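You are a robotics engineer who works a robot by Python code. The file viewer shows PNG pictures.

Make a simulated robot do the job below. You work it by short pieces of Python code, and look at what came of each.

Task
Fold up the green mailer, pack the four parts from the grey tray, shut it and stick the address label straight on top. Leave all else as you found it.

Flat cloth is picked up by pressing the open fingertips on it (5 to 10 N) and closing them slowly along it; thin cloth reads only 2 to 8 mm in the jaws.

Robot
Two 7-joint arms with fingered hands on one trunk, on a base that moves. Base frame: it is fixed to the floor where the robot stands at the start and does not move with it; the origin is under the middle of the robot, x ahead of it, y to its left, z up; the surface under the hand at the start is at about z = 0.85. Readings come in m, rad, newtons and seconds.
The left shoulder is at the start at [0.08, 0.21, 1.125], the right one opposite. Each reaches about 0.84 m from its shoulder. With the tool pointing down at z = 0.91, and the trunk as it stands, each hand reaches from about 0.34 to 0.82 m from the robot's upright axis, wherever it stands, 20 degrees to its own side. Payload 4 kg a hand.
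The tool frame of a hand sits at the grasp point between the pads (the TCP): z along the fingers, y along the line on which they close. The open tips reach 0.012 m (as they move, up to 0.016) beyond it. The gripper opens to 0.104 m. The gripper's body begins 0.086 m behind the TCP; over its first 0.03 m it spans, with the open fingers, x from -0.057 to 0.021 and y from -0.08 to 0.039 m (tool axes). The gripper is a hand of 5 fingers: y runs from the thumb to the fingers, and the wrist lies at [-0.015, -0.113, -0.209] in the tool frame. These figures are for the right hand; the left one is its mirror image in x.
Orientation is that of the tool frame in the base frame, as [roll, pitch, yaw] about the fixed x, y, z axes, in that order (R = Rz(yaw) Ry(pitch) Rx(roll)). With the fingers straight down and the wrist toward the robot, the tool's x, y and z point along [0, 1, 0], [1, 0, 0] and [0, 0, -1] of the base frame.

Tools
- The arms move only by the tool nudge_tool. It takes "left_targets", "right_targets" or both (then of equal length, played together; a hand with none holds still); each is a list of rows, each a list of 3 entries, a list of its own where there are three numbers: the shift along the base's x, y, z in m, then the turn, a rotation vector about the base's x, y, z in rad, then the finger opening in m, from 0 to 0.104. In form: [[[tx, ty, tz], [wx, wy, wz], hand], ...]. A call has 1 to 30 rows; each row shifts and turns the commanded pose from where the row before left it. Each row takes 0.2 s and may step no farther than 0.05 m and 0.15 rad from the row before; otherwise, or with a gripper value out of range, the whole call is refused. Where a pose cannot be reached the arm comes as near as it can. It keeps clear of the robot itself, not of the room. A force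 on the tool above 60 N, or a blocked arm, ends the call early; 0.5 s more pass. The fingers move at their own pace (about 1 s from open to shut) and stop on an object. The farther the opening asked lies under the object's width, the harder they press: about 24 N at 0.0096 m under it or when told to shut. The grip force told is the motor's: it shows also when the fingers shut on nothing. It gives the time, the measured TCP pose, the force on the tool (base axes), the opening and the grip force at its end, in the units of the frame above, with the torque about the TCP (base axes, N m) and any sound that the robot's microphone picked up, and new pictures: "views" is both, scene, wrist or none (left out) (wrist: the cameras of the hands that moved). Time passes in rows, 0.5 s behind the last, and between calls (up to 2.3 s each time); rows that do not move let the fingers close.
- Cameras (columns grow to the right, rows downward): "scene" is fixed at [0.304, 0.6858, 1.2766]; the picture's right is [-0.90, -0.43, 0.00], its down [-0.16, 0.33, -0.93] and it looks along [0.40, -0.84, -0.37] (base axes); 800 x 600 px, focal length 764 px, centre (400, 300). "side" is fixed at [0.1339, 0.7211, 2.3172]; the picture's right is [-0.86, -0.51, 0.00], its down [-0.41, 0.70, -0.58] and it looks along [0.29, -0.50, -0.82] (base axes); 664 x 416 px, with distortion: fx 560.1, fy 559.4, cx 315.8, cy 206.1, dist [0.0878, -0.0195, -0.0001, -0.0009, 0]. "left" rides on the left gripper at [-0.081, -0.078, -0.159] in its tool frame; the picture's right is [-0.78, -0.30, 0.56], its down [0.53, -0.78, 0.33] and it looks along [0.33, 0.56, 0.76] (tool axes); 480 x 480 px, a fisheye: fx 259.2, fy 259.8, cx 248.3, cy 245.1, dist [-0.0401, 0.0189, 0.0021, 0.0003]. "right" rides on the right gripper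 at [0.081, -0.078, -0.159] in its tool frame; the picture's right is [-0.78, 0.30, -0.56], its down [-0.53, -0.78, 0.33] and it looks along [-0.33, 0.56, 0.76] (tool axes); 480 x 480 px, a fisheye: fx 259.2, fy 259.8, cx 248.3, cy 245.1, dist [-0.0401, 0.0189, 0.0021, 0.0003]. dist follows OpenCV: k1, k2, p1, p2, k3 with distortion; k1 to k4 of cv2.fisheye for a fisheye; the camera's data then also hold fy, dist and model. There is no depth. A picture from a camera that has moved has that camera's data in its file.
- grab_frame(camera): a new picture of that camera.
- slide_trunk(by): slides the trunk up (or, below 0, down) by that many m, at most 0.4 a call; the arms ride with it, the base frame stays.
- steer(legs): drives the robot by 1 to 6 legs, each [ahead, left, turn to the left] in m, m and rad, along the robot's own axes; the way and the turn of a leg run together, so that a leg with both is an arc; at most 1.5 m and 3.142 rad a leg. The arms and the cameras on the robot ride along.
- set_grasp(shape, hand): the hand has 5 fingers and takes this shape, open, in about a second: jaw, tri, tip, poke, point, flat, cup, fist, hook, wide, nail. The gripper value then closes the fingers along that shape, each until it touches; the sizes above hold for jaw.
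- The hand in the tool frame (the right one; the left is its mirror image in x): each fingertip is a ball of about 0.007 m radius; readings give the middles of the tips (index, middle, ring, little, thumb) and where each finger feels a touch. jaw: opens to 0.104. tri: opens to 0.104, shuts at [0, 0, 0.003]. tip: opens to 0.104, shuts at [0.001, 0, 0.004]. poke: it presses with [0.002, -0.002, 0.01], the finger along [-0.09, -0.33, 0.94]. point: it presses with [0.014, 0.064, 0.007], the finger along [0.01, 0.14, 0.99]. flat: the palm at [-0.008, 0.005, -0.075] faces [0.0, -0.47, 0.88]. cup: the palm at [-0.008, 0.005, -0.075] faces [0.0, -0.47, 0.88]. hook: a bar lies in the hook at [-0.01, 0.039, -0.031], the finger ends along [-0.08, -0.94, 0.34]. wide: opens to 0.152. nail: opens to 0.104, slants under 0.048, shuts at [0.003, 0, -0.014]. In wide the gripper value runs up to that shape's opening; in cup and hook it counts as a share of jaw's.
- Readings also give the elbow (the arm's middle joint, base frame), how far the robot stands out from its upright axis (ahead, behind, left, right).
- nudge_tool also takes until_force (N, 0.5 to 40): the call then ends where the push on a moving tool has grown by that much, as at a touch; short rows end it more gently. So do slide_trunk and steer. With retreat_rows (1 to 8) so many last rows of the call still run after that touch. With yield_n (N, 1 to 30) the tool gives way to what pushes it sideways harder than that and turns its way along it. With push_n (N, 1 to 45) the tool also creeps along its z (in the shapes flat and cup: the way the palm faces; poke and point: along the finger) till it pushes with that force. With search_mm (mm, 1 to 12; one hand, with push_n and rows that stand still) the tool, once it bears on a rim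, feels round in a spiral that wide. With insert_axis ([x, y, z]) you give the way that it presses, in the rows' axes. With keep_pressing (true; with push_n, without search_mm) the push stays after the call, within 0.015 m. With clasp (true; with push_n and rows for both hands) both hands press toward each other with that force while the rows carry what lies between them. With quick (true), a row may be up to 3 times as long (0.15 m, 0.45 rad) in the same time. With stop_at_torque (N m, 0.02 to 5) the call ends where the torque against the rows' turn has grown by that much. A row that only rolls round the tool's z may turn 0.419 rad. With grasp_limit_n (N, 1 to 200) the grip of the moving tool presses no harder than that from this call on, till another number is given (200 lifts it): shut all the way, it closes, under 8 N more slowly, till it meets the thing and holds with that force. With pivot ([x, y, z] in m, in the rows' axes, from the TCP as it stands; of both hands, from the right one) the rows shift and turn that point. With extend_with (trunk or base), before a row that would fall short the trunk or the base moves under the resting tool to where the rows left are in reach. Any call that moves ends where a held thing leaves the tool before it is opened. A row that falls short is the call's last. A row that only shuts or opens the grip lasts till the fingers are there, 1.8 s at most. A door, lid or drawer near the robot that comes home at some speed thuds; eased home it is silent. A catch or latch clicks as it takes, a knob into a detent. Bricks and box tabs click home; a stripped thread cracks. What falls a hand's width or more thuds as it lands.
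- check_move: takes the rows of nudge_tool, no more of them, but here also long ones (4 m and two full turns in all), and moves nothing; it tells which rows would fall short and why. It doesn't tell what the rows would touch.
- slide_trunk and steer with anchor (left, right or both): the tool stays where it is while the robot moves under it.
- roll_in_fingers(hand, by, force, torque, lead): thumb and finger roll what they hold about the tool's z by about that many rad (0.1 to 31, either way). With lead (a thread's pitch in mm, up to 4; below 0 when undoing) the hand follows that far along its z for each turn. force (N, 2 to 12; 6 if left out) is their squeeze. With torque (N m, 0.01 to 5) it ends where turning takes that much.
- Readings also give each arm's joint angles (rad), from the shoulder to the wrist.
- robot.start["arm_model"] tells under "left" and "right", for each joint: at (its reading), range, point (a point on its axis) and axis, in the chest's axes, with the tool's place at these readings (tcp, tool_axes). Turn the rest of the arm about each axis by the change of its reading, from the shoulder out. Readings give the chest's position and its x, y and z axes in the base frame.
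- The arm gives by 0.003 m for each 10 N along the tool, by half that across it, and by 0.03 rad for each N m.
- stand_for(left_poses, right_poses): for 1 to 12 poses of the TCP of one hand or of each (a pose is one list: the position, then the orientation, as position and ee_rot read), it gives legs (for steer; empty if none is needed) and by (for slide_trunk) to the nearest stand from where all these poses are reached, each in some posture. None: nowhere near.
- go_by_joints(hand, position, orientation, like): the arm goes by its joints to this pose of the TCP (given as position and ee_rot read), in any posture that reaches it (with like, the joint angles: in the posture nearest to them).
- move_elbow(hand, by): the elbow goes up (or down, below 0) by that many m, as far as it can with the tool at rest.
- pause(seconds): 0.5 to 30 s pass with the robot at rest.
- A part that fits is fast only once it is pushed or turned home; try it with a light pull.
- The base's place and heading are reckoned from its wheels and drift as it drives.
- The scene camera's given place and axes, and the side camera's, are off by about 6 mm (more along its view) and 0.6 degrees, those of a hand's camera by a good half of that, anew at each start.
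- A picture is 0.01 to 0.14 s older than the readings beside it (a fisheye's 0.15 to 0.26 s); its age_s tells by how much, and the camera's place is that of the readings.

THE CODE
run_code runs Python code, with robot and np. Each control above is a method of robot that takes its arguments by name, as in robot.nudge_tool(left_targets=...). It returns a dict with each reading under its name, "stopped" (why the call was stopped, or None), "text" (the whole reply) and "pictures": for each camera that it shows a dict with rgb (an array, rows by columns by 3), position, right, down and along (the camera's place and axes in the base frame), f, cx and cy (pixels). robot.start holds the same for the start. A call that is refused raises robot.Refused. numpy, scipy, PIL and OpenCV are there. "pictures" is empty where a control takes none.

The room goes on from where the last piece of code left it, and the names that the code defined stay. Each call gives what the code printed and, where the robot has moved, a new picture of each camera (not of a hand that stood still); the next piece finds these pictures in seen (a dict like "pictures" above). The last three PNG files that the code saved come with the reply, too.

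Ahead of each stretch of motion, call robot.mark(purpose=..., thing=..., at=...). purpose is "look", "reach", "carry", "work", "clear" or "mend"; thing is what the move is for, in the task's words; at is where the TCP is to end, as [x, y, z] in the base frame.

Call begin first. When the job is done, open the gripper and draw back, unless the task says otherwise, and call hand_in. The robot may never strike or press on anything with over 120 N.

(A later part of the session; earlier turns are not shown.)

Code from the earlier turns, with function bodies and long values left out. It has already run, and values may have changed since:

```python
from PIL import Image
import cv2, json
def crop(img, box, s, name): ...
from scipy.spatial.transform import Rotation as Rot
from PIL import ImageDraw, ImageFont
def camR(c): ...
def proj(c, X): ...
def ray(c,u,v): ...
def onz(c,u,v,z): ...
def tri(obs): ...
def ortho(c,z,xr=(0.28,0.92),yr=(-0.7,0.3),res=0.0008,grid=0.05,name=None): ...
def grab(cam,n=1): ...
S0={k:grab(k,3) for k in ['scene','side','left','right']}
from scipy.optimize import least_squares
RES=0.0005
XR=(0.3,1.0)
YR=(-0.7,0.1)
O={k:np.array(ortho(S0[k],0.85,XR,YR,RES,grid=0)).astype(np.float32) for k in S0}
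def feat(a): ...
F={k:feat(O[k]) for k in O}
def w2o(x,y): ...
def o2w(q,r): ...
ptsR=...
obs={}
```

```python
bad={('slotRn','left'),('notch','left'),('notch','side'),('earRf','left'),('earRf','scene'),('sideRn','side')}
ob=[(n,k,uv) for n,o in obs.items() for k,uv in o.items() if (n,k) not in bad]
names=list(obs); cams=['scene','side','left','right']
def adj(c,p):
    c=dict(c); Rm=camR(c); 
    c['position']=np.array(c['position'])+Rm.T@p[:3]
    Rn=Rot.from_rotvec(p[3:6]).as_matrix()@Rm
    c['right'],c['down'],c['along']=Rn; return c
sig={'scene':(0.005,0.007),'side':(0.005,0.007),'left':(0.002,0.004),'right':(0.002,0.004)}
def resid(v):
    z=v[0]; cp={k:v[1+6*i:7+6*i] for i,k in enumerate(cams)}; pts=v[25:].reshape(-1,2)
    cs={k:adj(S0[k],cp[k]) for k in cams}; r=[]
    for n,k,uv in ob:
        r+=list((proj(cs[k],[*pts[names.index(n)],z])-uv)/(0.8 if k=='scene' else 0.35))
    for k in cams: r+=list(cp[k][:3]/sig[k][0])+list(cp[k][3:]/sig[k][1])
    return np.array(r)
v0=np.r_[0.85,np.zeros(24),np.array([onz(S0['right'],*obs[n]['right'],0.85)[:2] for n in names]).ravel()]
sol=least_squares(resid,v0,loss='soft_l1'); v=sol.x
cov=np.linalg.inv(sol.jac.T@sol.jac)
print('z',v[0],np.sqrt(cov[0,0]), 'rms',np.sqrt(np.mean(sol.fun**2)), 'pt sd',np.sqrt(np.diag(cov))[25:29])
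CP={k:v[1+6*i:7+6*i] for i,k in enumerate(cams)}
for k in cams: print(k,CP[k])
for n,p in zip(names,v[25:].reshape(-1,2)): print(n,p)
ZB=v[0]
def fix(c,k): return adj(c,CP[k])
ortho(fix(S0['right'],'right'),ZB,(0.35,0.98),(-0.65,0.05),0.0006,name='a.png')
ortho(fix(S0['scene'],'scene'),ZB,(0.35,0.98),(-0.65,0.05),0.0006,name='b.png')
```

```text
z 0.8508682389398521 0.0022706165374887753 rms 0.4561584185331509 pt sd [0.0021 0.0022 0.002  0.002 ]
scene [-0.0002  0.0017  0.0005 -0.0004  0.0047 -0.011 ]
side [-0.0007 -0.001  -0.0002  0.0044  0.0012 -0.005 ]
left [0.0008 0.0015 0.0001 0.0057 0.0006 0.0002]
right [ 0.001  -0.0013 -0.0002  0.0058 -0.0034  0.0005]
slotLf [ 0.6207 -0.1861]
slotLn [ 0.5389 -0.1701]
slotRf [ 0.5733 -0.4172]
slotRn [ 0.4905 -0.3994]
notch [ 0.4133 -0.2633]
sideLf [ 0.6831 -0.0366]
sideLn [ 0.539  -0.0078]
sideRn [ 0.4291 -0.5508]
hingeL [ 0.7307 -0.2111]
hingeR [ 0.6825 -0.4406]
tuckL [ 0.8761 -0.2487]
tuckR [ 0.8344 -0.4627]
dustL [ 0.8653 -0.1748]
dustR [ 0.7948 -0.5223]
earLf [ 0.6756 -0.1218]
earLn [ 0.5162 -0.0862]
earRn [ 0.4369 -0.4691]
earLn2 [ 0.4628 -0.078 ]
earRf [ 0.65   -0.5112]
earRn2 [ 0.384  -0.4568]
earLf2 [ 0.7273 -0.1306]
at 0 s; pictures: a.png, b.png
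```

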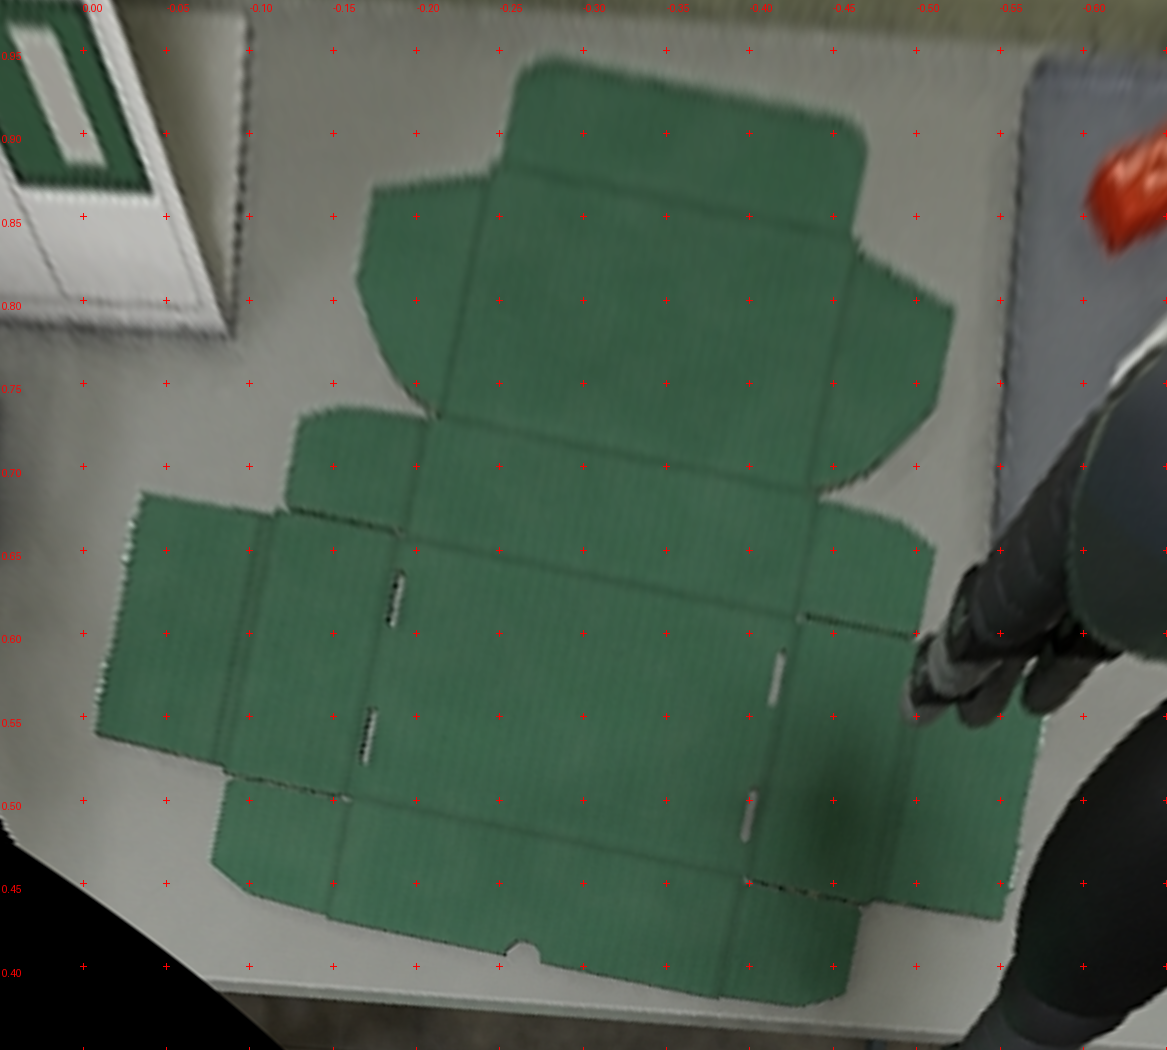

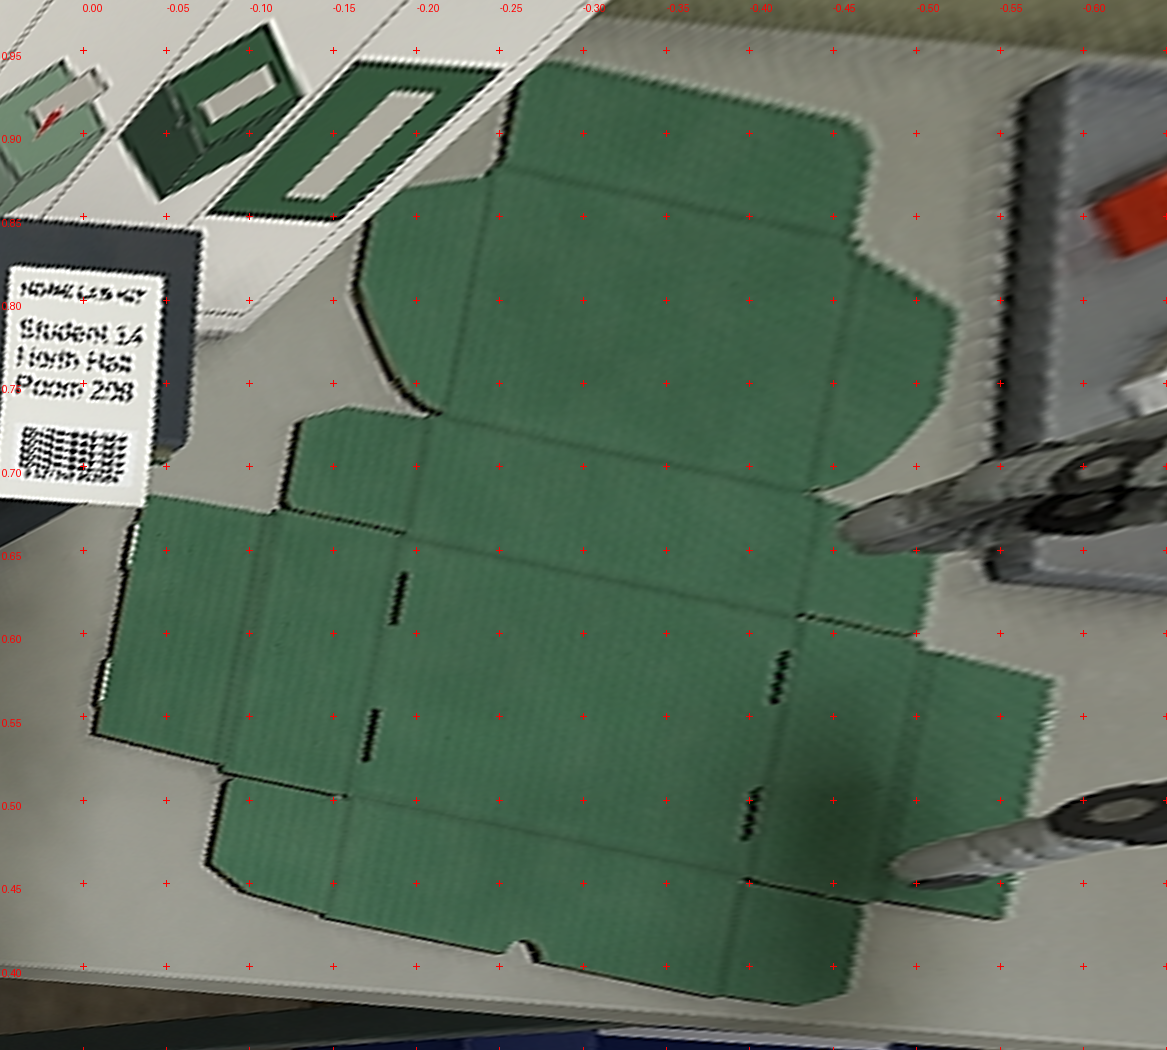

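```python
BC=np.array([0.5559,-0.2932]); BA=np.radians(-11.7)
def B(u,v,z=0,bc=None,ba=None):
    bc=BC if bc is None else bc; ba=BA if ba is None else ba
    u=np.asarray(u,float); v=np.asarray(v,float)
    return np.stack([bc[0]+np.cos(ba)*u-np.sin(ba)*v, bc[1]+np.sin(ba)*u+np.cos(ba)*v, ZT+z+0*u],-1)
ZT=0.85
def orthoB(c,z,ur,vr,res,grid=0.02,name=None,gain=1):
    us=np.arange(ur[1],ur[0],-res); vs=np.arange(vr[1],vr[0],-res)
    U,V=np.meshgrid(us,vs,indexing='ij')
    uv=proj(c,B(U,V,z)).astype(np.float32)
    a=cv2.remap(c['rgb'],uv[...,0],uv[...,1],cv2.INTER_CUBIC)
    im=Image.fromarray(np.clip(a*float(gain),0,255).astype(np.uint8))
    if grid:
        d=ImageDraw.Draw(im)
        for x in np.arange(np.ceil(ur[0]/grid)*grid,ur[1],grid):
            r=(ur[1]-x)/res; d.text((2,r-5),'%d'%round(x*1e3),fill=(255,0,0))
            for y in np.arange(np.ceil(vr[0]/grid)*grid,vr[1],grid):
                q=(vr[1]-y)/res; d.line([q-2,r,q+2,r],fill=(255,0,0)); d.line([q,r-2,q,r+2],fill=(255,0,0))
        for y in np.arange(np.ceil(vr[0]/grid)*grid,vr[1],grid):
            d.text(((vr[1]-y)/res-8,2),'%d'%round(y*1e3),fill=(255,0,0))
    if name: im.save(name)
    return im
orthoB(fix(S0['right'],'right'),0.001,(-0.2,0.4),(-0.32,0.32),0.0005,name='a.png',gain=1.5)
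orthoB(fix(S0['scene'],'scene'),0.001,(-0.18,0.18),(0.0,0.32),0.0003,name='b.png',gain=1.5)
crop(S0['scene']['rgb'], (360,320,600,430), 6, 'c.png')
```

```text
at 0 s; pictures: a.png, b.png, c.png
```

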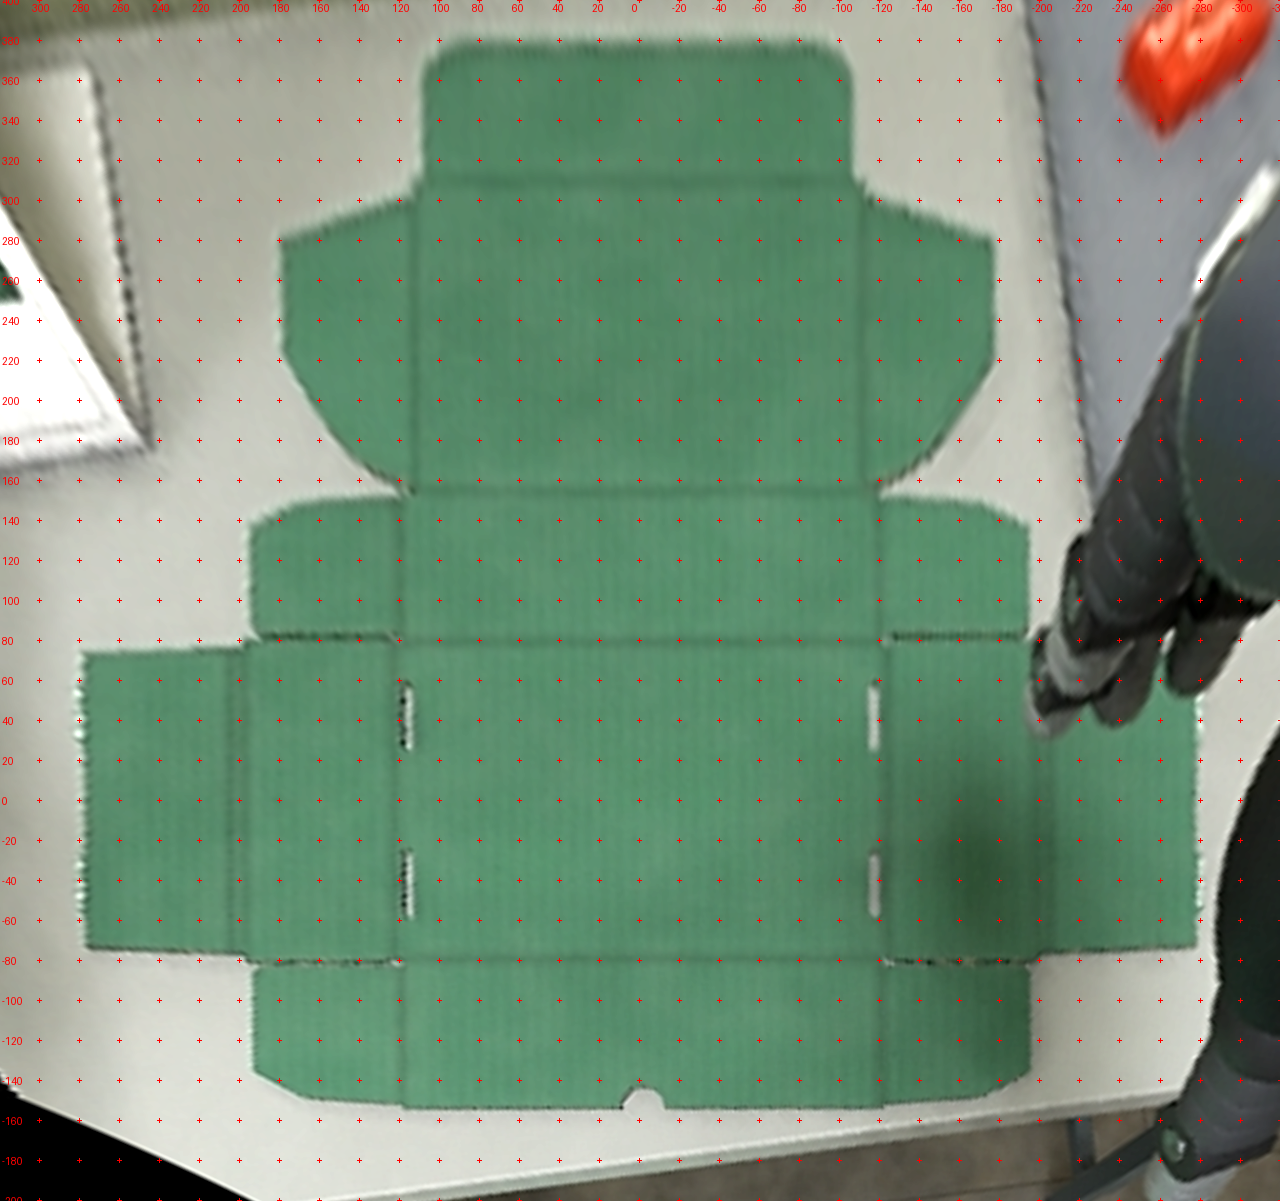

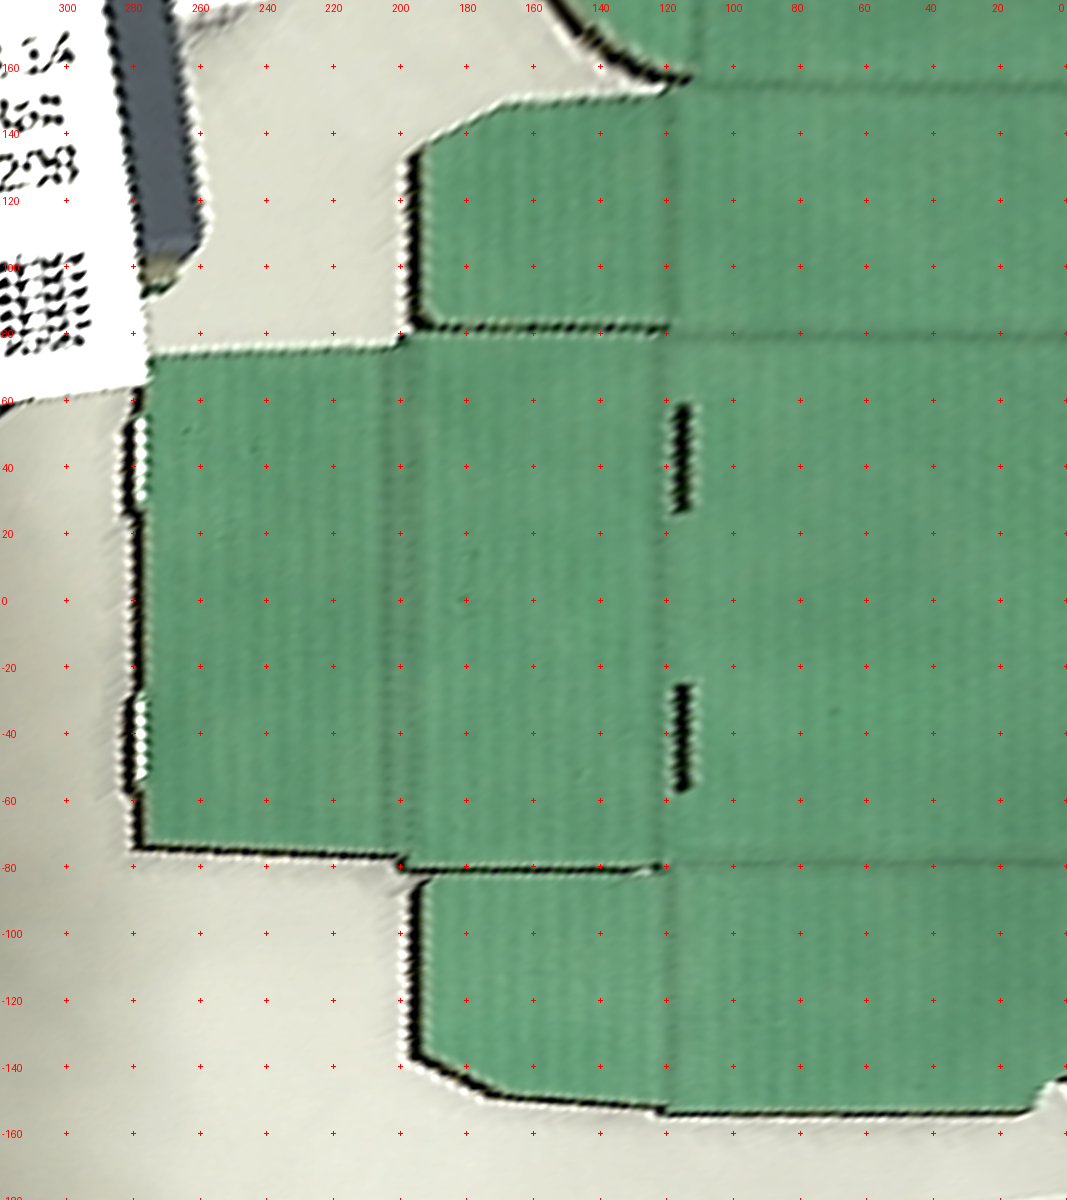

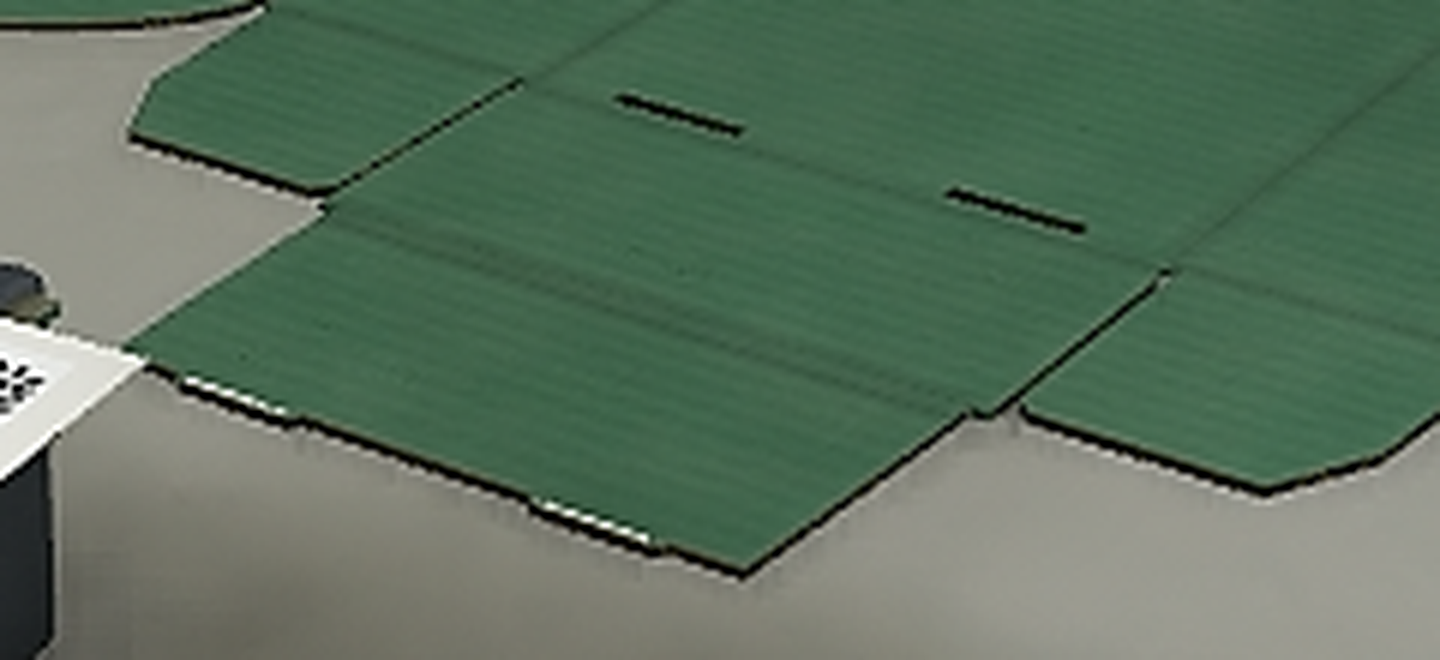

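```python
import time
AM=robot.start['arm_model']
def fk(side,q):
    m=AM[side]; Rr=np.eye(3); t=np.zeros(3); pts=[]; axs=[]
    for i in range(7):
        p=np.array(m['point'][i]); a=np.array(m['axis'][i]); a=a/np.linalg.norm(a)
        pts.append(Rr@p+t); axs.append(Rr@a)
        Ri=Rot.from_rotvec(a*(q[i]-m['at'][i])).as_matrix()
        t=Rr@(p-Ri@p)+t; Rr=Rr@Ri
    return Rr@np.array(m['tcp'])+t, Rr@np.array(m['tool_axes']).T, np.array(pts), np.array(axs)
def ik(side,p,Rm,q0=None,it=80):
    m=AM[side]; rg=np.array(m['range']); q=np.array(m['at'] if q0 is None else q0,float)
    qn=np.array([-0.2,0.6,0.3,1.5,-0.3,-1.0,0]) if side=='left' else np.array([0.2,0.6,-0.3,1.5,0.3,-1.0,0])
    for k in range(it):
        pp,RR,P_,A_=fk(side,q)
        e=np.r_[p-pp,0.3*Rot.from_matrix(Rm@RR.T).as_rotvec()]
        J=np.vstack([np.cross(A_,pp-P_).T,0.3*A_.T])
        Ji=J.T@np.linalg.inv(J@J.T+1e-4*np.eye(6))
        dq=Ji@e+(0.1*(np.eye(7)-Ji@J)@(qn-q) if k<it-15 else 0)
        dq*=min(1,0.3/(np.abs(dq).max()+1e-9))
        q=np.clip(q+dq,rg[:,0],rg[:,1])
    return q,np.linalg.norm(e),P_[3]
R0=np.array([[0,1,0],[1,0,0],[0,0,-1.]]).T
def rz(a): return Rot.from_euler('z',a,degrees=True).as_matrix()
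def rx(a): return Rot.from_euler('x',a,degrees=True).as_matrix()
def ry(a): return Rot.from_euler('y',a,degrees=True).as_matrix()
def ORI(yaw=0,pitch=0,roll=0):
    # in box axes: pitch>0 tips the fingers forward (wrist lower), roll about the forward axis
    return rz(yaw)@ry(-pitch)@rx(roll)@R0
tests=[('left',(-.14,.03,.01),(-20,15)),('left',(0,.03,.01),(-60,20)),('left',(0,.26,.01),(-80,15)),('left',(0,.26,.01),(0,15)),('left',(0,.11,.04),(-90,0)),('left',(0,.11,.04),(0,0)),
('right',(.25,-.17,.01),(60,15)),('right',(.25,-.17,.01),(90,15)),('right',(.15,-.1,.08),(80,60)),('right',(0,-.26,.01),(90,15)),('right',(0,-.1,.15),(90,60)),('right',(0.08,-.1,.28),(20,50))]
for D,H in [(0.52,1.25),(0.50,1.30),(0.48,1.25)]:
    print(D,H)
    for s,p,o in tests:
        q,e,el=ik(s,np.array([p[0]+D,p[1],p[2]+ZT-H]),ORI(*o)); print(s,p,o,'e %.3f'%e,np.round(q,2),np.round(el+[0,0,H],2))
print(onz(S0['side'],520,130,0),onz(S0['side'],400,95,0),onz(S0['side'],590,130,0))
crop(S0['scene']['rgb'], (480,60,720,310), 5, 'a.png')
crop(S0['left']['rgb'], (100,160,330,400), 4, 'b.png')
```

```text
0.52 1.25
left (-0.14, 0.03, 0.01) (-20, 15) e 0.000 [-0.46 -0.29 -0.13  2.01 -0.28 -0.84  0.31] [-0.01  0.26  0.97]
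left (0, 0.03, 0.01) (-60, 20) e 0.000 [-0.26  0.31  0.28  1.4   0.8  -1.23 -1.16] [0.15 0.19 0.96]
left (0, 0.26, 0.01) (-80, 15) e 0.000 [ 0.25  0.73  0.45  0.89  0.56 -1.9  -1.85] [0.26 0.25 1.01]
left (0, 0.26, 0.01) (0, 15) e 0.000 [-0.13  0.06  0.37  1.73  0.22 -0.91 -0.3 ] [0.08 0.2  0.95]
left (0, 0.11, 0.04) (-90, 0) e 0.000 [-0.11  0.68  0.23  1.15  0.52 -1.84 -1.5 ] [0.25 0.19 1.01]
left (0, 0.11, 0.04) (0, 0) e 0.000 [-0.43  0.32  0.21  1.68 -0.2  -1.35  0.19] [0.15 0.18 0.96]
right (0.25, -0.17, 0.01) (60, 15) e 0.344 [ 0.23  1.47  0.18  0.03  0.88 -0.96 -1.8 ] [ 0.37 -0.27  1.22]
right (0.25, -0.17, 0.01) (90, 15) e 0.467 [ 0.18  1.81  0.02  0.03  0.94 -1.23 -2.28] [ 0.37 -0.26  1.29]
right (0.15, -0.1, 0.08) (80, 60) e 0.302 [ 0.37  1.38  0.4   0.03  1.19 -1.56 -2.34] [ 0.35 -0.31  1.18]
right (0, -0.26, 0.01) (90, 15) e 0.000 [ 0.5   0.82 -0.15  0.7   0.96 -1.84 -1.87] [ 0.26 -0.31  1.03]
right (0, -0.1, 0.15) (90, 60) e 0.000 [ 0.18  0.69  0.22  0.82  1.54 -1.92 -1.6 ] [ 0.25 -0.24  1.01]
right (0.08, -0.1, 0.28) (20, 50) e 0.000 [ 0.24  0.41 -0.35  1.9   0.4  -0.77 -0.17] [ 0.18 -0.24  0.97]
0.5 1.3
left (-0.14, 0.03, 0.01) (-20, 15) e 0.000 [-0.4  -0.38 -0.2   1.89 -0.39 -0.65  0.4 ] [-0.04  0.27  1.03]
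left (0, 0.03, 0.01) (-60, 20) e 0.000 [-0.28  0.23  0.28  1.33  0.87 -1.12 -1.28] [0.12 0.19 1.  ]
left (0, 0.26, 0.01) (-80, 15) e 0.000 [ 0.26  0.66  0.47  0.84  0.54 -1.83 -1.95] [0.24 0.25 1.05]
left (0, 0.26, 0.01) (0, 15) e 0.000 [-0.15 -0.05  0.37  1.65  0.28 -0.73 -0.34] [0.04 0.21 1.  ]
left (0, 0.11, 0.04) (-90, 0) e 0.000 [-0.11  0.57  0.24  1.15  0.52 -1.75 -1.57] [0.22 0.19 1.04]
left (0, 0.11, 0.04) (0, 0) e 0.000 [-0.43  0.19  0.18  1.65 -0.19 -1.21  0.25] [0.11 0.19 1.  ]
right (0.25, -0.17, 0.01) (60, 15) e 0.297 [ 0.25  1.47  0.22  0.03  0.92 -0.86 -1.97] [ 0.36 -0.27  1.24]
right (0.25, -0.17, 0.01) (90, 15) e 0.454 [ 0.19  1.72  0.03  0.03  0.95 -1.19 -2.33] [ 0.37 -0.27  1.31]
right (0.15, -0.1, 0.08) (80, 60) e 0.327 [ 0.38  1.33  0.36  0.03  1.21 -1.56 -2.45] [ 0.35 -0.31  1.21]
right (0, -0.26, 0.01) (90, 15) e 0.000 [ 0.51  0.75 -0.15  0.65  0.93 -1.78 -1.98] [ 0.24 -0.3   1.07]
right (0, -0.1, 0.15) (90, 60) e 0.000 [ 0.2   0.62  0.21  0.76  1.5  -1.93 -1.74] [ 0.24 -0.24  1.05]
right (0.08, -0.1, 0.28) (20, 50) e 0.000 [ 0.26  0.22 -0.36  1.91  0.46 -0.64 -0.32] [ 0.12 -0.23  1.  ]
0.48 1.25
left (-0.14, 0.03, 0.01) (-20, 15) e 0.000 [-0.45 -0.43 -0.23  2.08 -0.42 -0.81  0.41] [-0.05  0.28  0.98]
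left (0, 0.03, 0.01) (-60, 20) e 0.000 [-0.27  0.18  0.24  1.55  0.82 -1.22 -1.12] [0.11 0.2  0.95]
left (0, 0.26, 0.01) (-80, 15) e 0.000 [ 0.25  0.6   0.44  1.09  0.63 -1.98 -1.81] [0.23 0.24 0.99]
left (0, 0.26, 0.01) (0, 15) e 0.000 [-0.14 -0.09  0.37  1.85  0.26 -0.89 -0.29] [0.03 0.21 0.95]
left (0, 0.11, 0.04) (-90, 0) e 0.000 [-0.11  0.55  0.21  1.35  0.57 -1.89 -1.45] [0.22 0.19 0.98]
left (0, 0.11, 0.04) (0, 0) e 0.000 [-0.44  0.2   0.17  1.82 -0.2  -1.39  0.24] [0.11 0.19 0.95]
right (0.25, -0.17, 0.01) (60, 15) e 0.170 [ 0.23  1.43  0.21  0.03  0.86 -0.96 -1.83] [ 0.36 -0.27  1.17]
right (0.25, -0.17, 0.01) (90, 15) e 0.397 [ 0.21  1.72  0.05  0.03  0.89 -1.26 -2.23] [ 0.37 -0.27  1.26]
right (0.15, -0.1, 0.08) (80, 60) e 0.182 [ 0.34  1.22  0.47  0.03  1.12 -1.61 -2.25] [ 0.34 -0.29  1.13]
right (0, -0.26, 0.01) (90, 15) e 0.000 [ 0.58  0.67 -0.2   0.93  1.   -1.91 -1.81] [ 0.22 -0.31  1.  ]
right (0, -0.1, 0.15) (90, 60) e 0.000 [ 0.22  0.54  0.15  1.04  1.63 -1.91 -1.52] [ 0.21 -0.24  0.98]
right (0.08, -0.1, 0.28) (20, 50) e 0.000 [ 0.25  0.29 -0.34  2.05  0.38 -0.82 -0.18] [ 0.14 -0.23  0.96]
[ 0.2497 -1.7011  0.    ] [ 0.94  -1.621  0.   ] [-0.075 -1.887  0.   ]
at 0 s; pictures: a.png, b.png
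```

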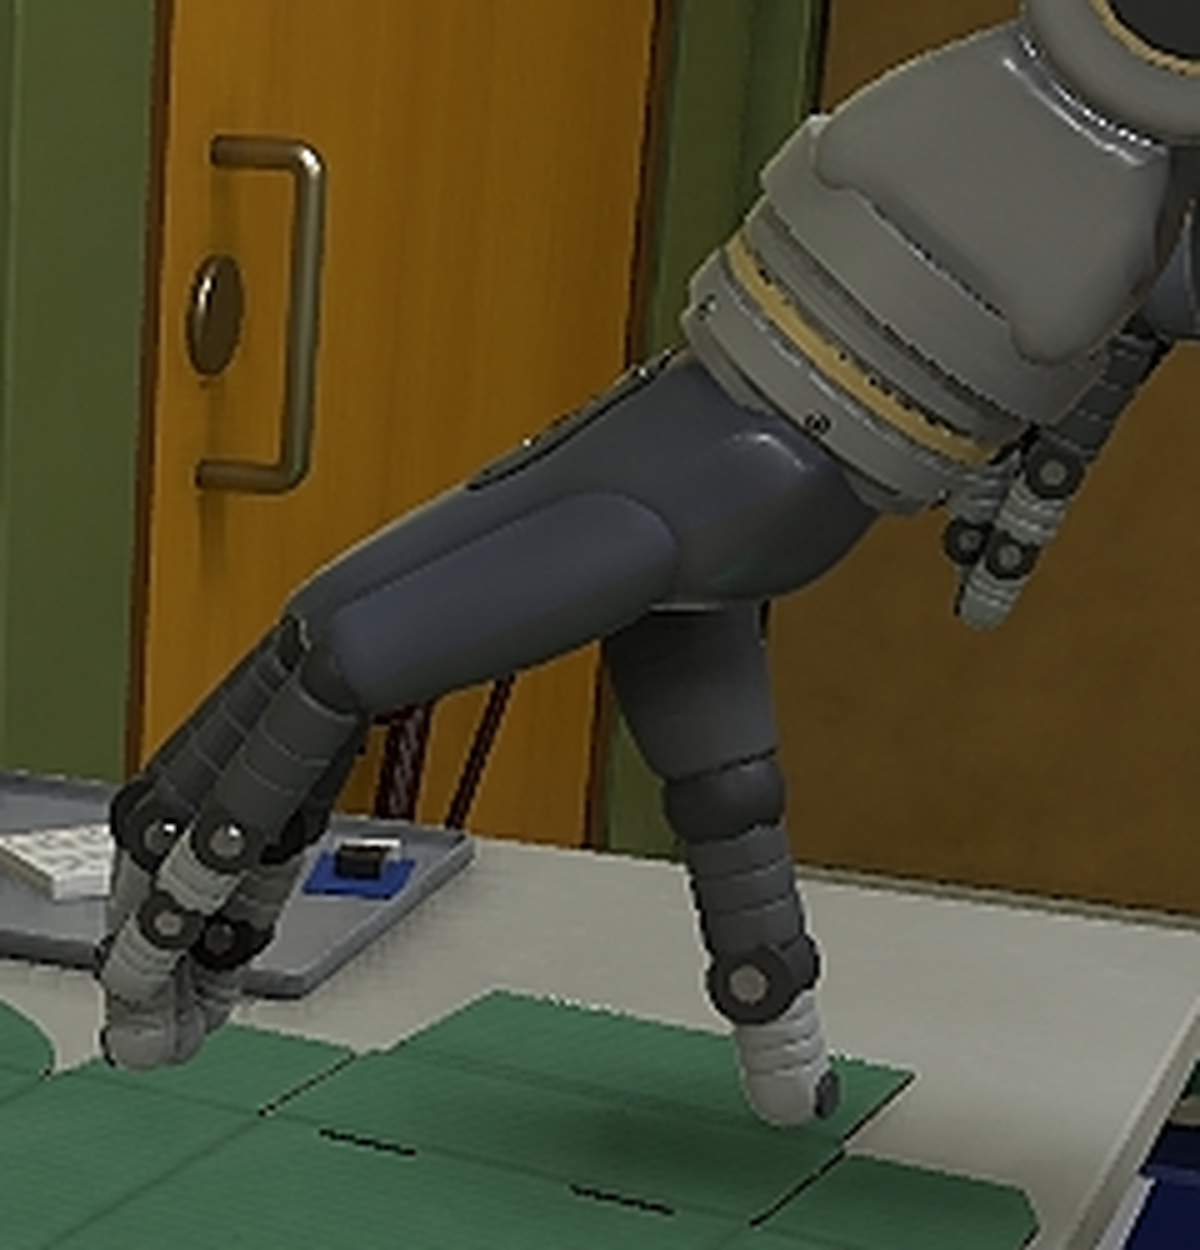

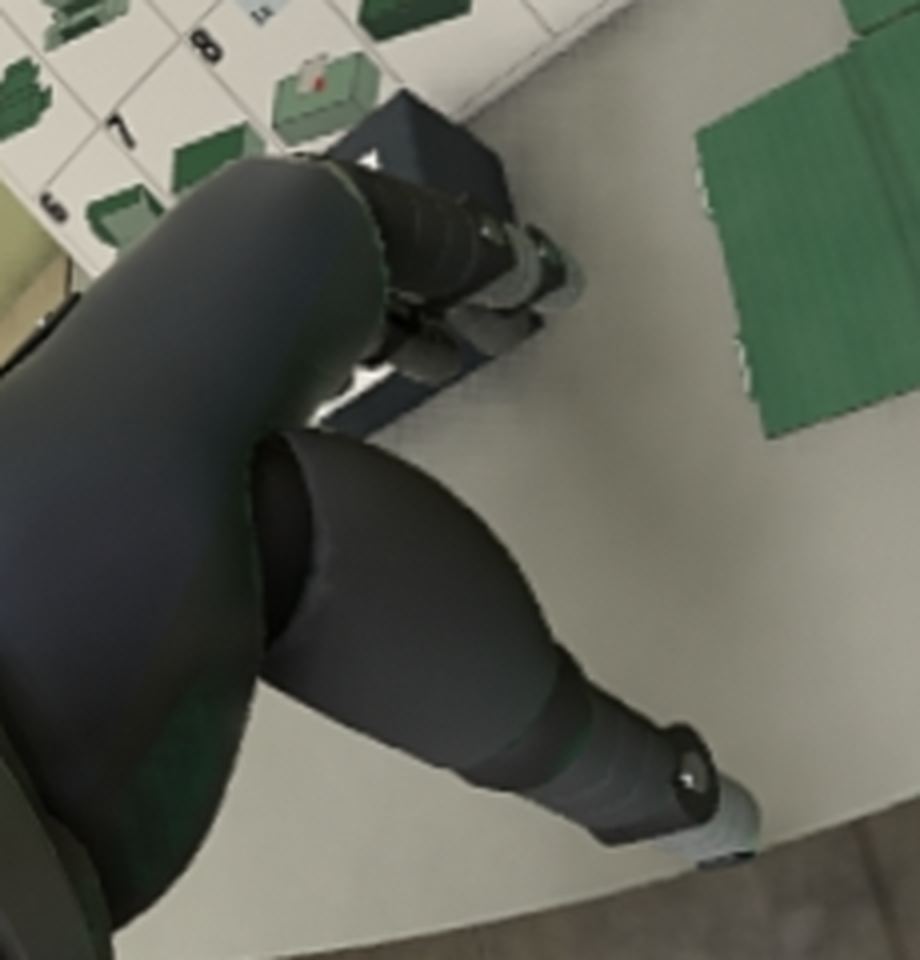

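```python
ST=None
def upd(r):
    global ST; ST=r; return r
def pose(side,r=None):
    r=r or ST
    return np.array(r[side+'_position']),Rot.from_euler('xyz',r[side+'_ee_rot']).as_matrix()
def RB(): return rz(np.degrees(BA))
def toB(p): 
    d=np.asarray(p,float)-np.array([BC[0],BC[1],ZT]); return d@RB()
def tips(side,r=None):
    r=r or ST; p,Rm=pose(side,r); return p+np.array(r[side+'_fingertips'])@Rm.T
def show(r=None,sides=('left','right')):
    r=r or ST
    print('t',r['clock'],'stopped',r['stopped'],'chest z',r['chest position'][2])
    for s in sides:
        T=toB(tips(s,r))*1e3
        print(s,r[s+'_shape'],'tcpB',np.round(toB(pose(s,r)[0])*1e3,1),'F',np.round(np.array(r[s+'_contact_force'])@RB(),1),'gap',r[s+'_finger_gap'],'grip',r[s+'_finger_force'],'idx',np.round(T[0],1),'thumb',np.round(T[4],1),'q',np.round(r[s+'_joint angles'],2))
    for l in r['text'].split('\n'):
        if any(w in l.lower() for w in ['sound','click','touch','short','thud','heard','mean']): print('  >',l)
robot.mark(purpose='reach',thing='green mailer',at=[0.52,-0.31,1.15])
upd(robot.steer(legs=[[0.095,-0.185,-0.204]])); print(ST['text'])
upd(robot.slide_trunk(by=0.125))
upd(robot.set_grasp(shape='nail',hand='left'))
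upd(robot.set_grasp(shape='poke',hand='right')); print(ST['text'])
```

```text
clock: 1.5
left_position: [0.5158, -0.3116, 1.031]
left_ee_rot: [-3.139, -0.003, 1.361]
left_contact_force: [-0.1, -0.7, 0.4]
left_torque: [0.0, 0.04, 0.01]
left_finger_gap: 0.1038
left_finger_force: 0.0
left_shape: jaw
left_fingertips: [[-0.0065, 0.058, 0.0033], [0.011, 0.0594, 0.004], [0.0279, 0.0595, -0.0004], [0.043, 0.0567, -0.0196], [0.0006, -0.0581, 0.0017]]
left_joint angles: [-0.993, 1.082, 0.38, 1.744, -0.843, -2.019, 0.038]
left_elbow: [0.2804, -0.2436, 0.9695]
right_position: [0.3306, -0.6873, 1.0377]
right_ee_rot: [-3.14, -0.008, 1.362]
right_contact_force: [-0.3, -0.4, -0.1]
right_torque: [0.09, 0.0, 0.05]
right_finger_gap: 0.1035
right_finger_force: 0.1
right_shape: jaw
right_fingertips: [[0.0054, 0.0583, 0.0028], [-0.0113, 0.0582, 0.0037], [-0.0278, 0.0595, -0.0003], [-0.0431, 0.0574, -0.0189], [-0.0005, -0.0595, 0.001]]
right_joint angles: [1.436, 1.136, -0.518, 1.946, 1.267, -2.018, 0.059]
right_elbow: [0.0785, -0.6782, 0.9842]
trunk travel left (down, up): [-0.5, 0.34]
robot x, y, heading: [0.075, -0.1923, -0.212]
stands out: [0.533, 0.27, 0.292, 0.548]
chest position: [0.0772, -0.2014, 1.126]
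chest axes: [[0.9781, -0.2079, -0.0033], [0.2079, 0.9781, 0.007], [0.0018, -0.0075, 1.0]]
clock: 6.3
left_position: [0.5159, -0.31, 1.1549]
left_ee_rot: [-3.14, -0.002, 1.362]
left_contact_force: [-0.2, 0.2, -0.8]
left_torque: [-0.02, 0.02, -0.01]
left_finger_gap: 0.0979
left_finger_force: 0.1
left_shape: nail
left_fingertips: [[-0.0006, 0.0577, 0.0021], [0.0086, -0.0033, -0.0471], [0.0252, -0.0073, -0.0545], [0.037, -0.0083, -0.0621], [0.0, -0.0601, 0.0015]]
left_joint angles: [-0.993, 1.082, 0.379, 1.735, -0.841, -2.016, 0.045]
left_elbow: [0.2822, -0.2443, 1.0939]
right_position: [0.3305, -0.6854, 1.165]
right_ee_rot: [-3.141, -0.001, 1.361]
right_contact_force: [-0.4, 0.0, -0.1]
right_torque: [-0.01, 0.01, 0.02]
right_finger_gap: 0.0001
right_finger_force: 0.1
right_shape: poke
right_fingertips: [[0.0019, 0.0002, 0.003], [-0.0083, -0.0037, -0.0428], [-0.0256, -0.0068, -0.0489], [-0.0381, -0.0088, -0.0555], [0.0139, 0.0028, -0.0355]]
right_joint angles: [1.436, 1.133, -0.518, 1.941, 1.262, -2.016, 0.051]
right_elbow: [0.0762, -0.6783, 1.1083]
trunk travel left (down, up): [-0.625, 0.215]
robot x, y, heading: [0.0749, -0.1922, -0.212]
stands out: [0.523, 0.27, 0.297, 0.543]
chest position: [0.0749, -0.1956, 1.2487]
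chest axes: [[0.9782, -0.2079, -0.0018], [0.2079, 0.9782, 0.0019], [0.0014, -0.0022, 1.0]]
at 7 s; pictures: scene, right, left, side
```

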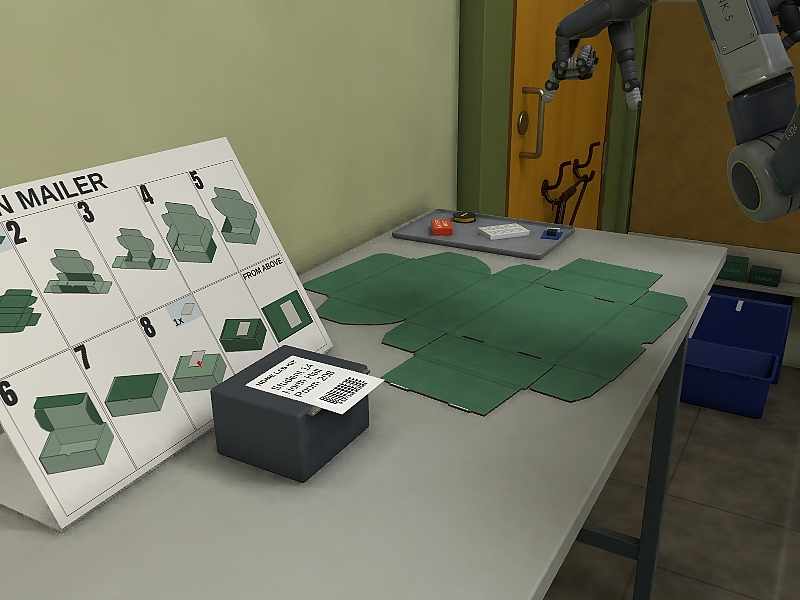

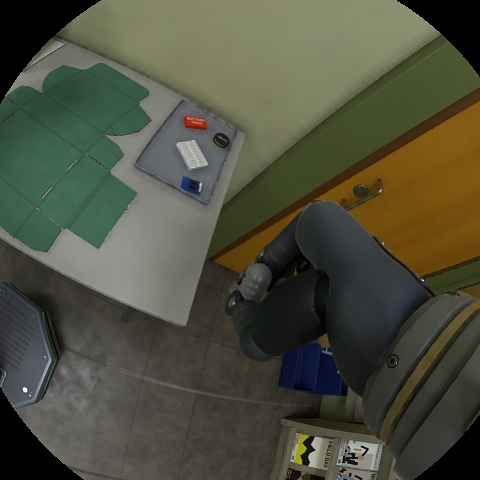

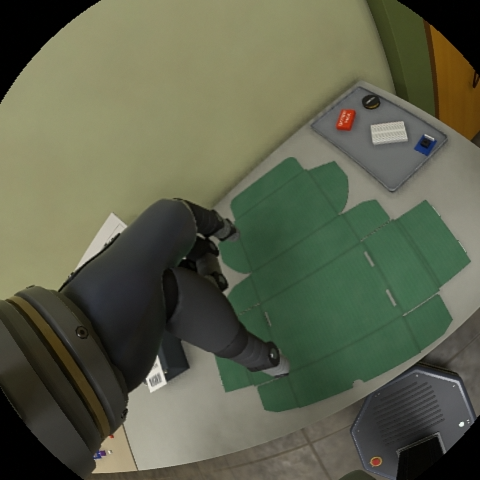

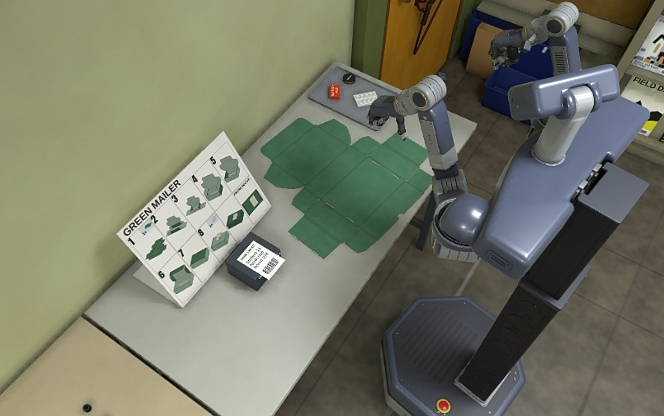

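```python
TH=0.0016
def mir(p): return [(u,-v) for u,v in p]
PAN={ # name:(parent, hinge point(u,v), axis(u,v), polygon)
'floor':(None,None,None,[(-79,-123),(79,-123),(79,123),(-79,123)]),
'front':('floor',(-79,0),(0,1),[(-79,-119.5),(-154,-119.5),(-154,-11),(-144,-6),(-144,6),(-154,11),(-154,119.5),(-79,119.5)]),
'back':('floor',(79,0),(0,-1),[(79,-119.5),(154,-119.5),(154,119.5),(79,119.5)]),
'lid':('back',(154,0),(0,-1),[(154,-112),(309,-112),(309,112),(154,112)]),
'tuck':('lid',(309,0),(0,-1),[(309,-108),(362,-106),(374,-101),(379,-90),(379,90),(374,101),(362,106),(309,108)])}
for s,sg in (('L',1),('R',-1)):
    m=(lambda p:p) if sg==1 else mir
    PAN['earF'+s]=('front',(0,119.5*sg),(sg,0),m([(-82,119.5),(-83,190),(-86,194),(-135,194),(-149,170),(-152,119.5)]))
    PAN['earB'+s]=('back',(0,119.5*sg),(sg,0),m([(82,119.5),(83,190),(86,194),(135,194),(149,170),(152,119.5)]))
    PAN['side'+s]=('floor',(0,123*sg),(sg,0),m([(-80,123),(-80,197),(80,197),(80,123)]))
    PAN['spine'+s]=('side'+s,(0,197*sg),(sg,0),m([(-78,197),(-77,204),(77,204),(78,197)]))
    PAN['inner'+s]=('spine'+s,(0,204*sg),(sg,0),m([(-76,204),(-73,277),(-56,277),(-56,280.5),(-28,280.5),(-28,277),(28,277),(28,280.5),(56,280.5),(56,277),(73,277),(76,204)]))
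    PAN['dust'+s]=('lid',(0,112*sg),(sg,0),m([(157,112),(162,128),(172,143),(222,178),(280,178),(302,112)]))
def ptf(n,A):
    par,h,ax,_=PAN[n]
    if par is None: return np.eye(3),np.zeros(3)
    Rp,tp=ptf(par,A); Ri=Rot.from_rotvec(np.array([*ax,0.])*np.radians(A.get(n,0))).as_matrix(); h=np.array([h[0],h[1],0.8])
    return Rp@Ri, Rp@(h-Ri@h)+tp
def pp(n,uv,A,w=0.8):
    Rr,t=ptf(n,A); uv=np.atleast_2d(uv); return np.c_[uv,np.full(len(uv),w)]@Rr.T+t
def Bm(q): q=np.asarray(q,float)*1e-3; return B(q[...,0],q[...,1],q[...,2])
def overlay(c,A,box=None,s=2,name=None,extra=None,gain=1.2,only=None):
    H,W=c['rgb'].shape[:2]; box=box or (0,0,W,H)
    im=Image.fromarray(np.clip(c['rgb']*float(gain),0,255).astype(np.uint8)).crop(box); im=im.resize((int(im.width*s),int(im.height*s)),Image.LANCZOS); d=ImageDraw.Draw(im)
    f=lambda X:((proj(c,X)+0.5-np.array(box[:2]))*s)
    if A is not None:
        for n in PAN:
            if only and n not in only: continue
            q=pp(n,PAN[n][3]+PAN[n][3][:1],A); L=np.concatenate([np.linspace(a,b,8) for a,b in zip(q[:-1],q[1:])])
            d.line([tuple(t) for t in f(Bm(L))],fill=(255,255,0),width=1)
        for sg in (1,-1):
            for su in (1,-1):
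                d.line([tuple(t) for t in f(Bm([(26*su,116.5*sg,1),(58*su,116.5*sg,1)]))],fill=(255,0,255))
    if extra is not None:
        for t in f(np.array(extra)): d.ellipse([t[0]-3,t[1]-3,t[0]+3,t[1]+3],outline=(255,0,0))
    if name: im.save(name)
    return im
C1={k:fix(grab(k,2),k) for k in ['scene','left','right']}
overlay(C1['left'],{},(200,130,480,430),4,'a.png'); overlay(C1['right'],{},(0,40,260,280),4,'b.png')
overlay(C1['scene'],{},(290,0,800,430),2.5,'c.png',extra=tips('left'))
```

```text
at 10 s; pictures: a.png, b.png, c.png
```

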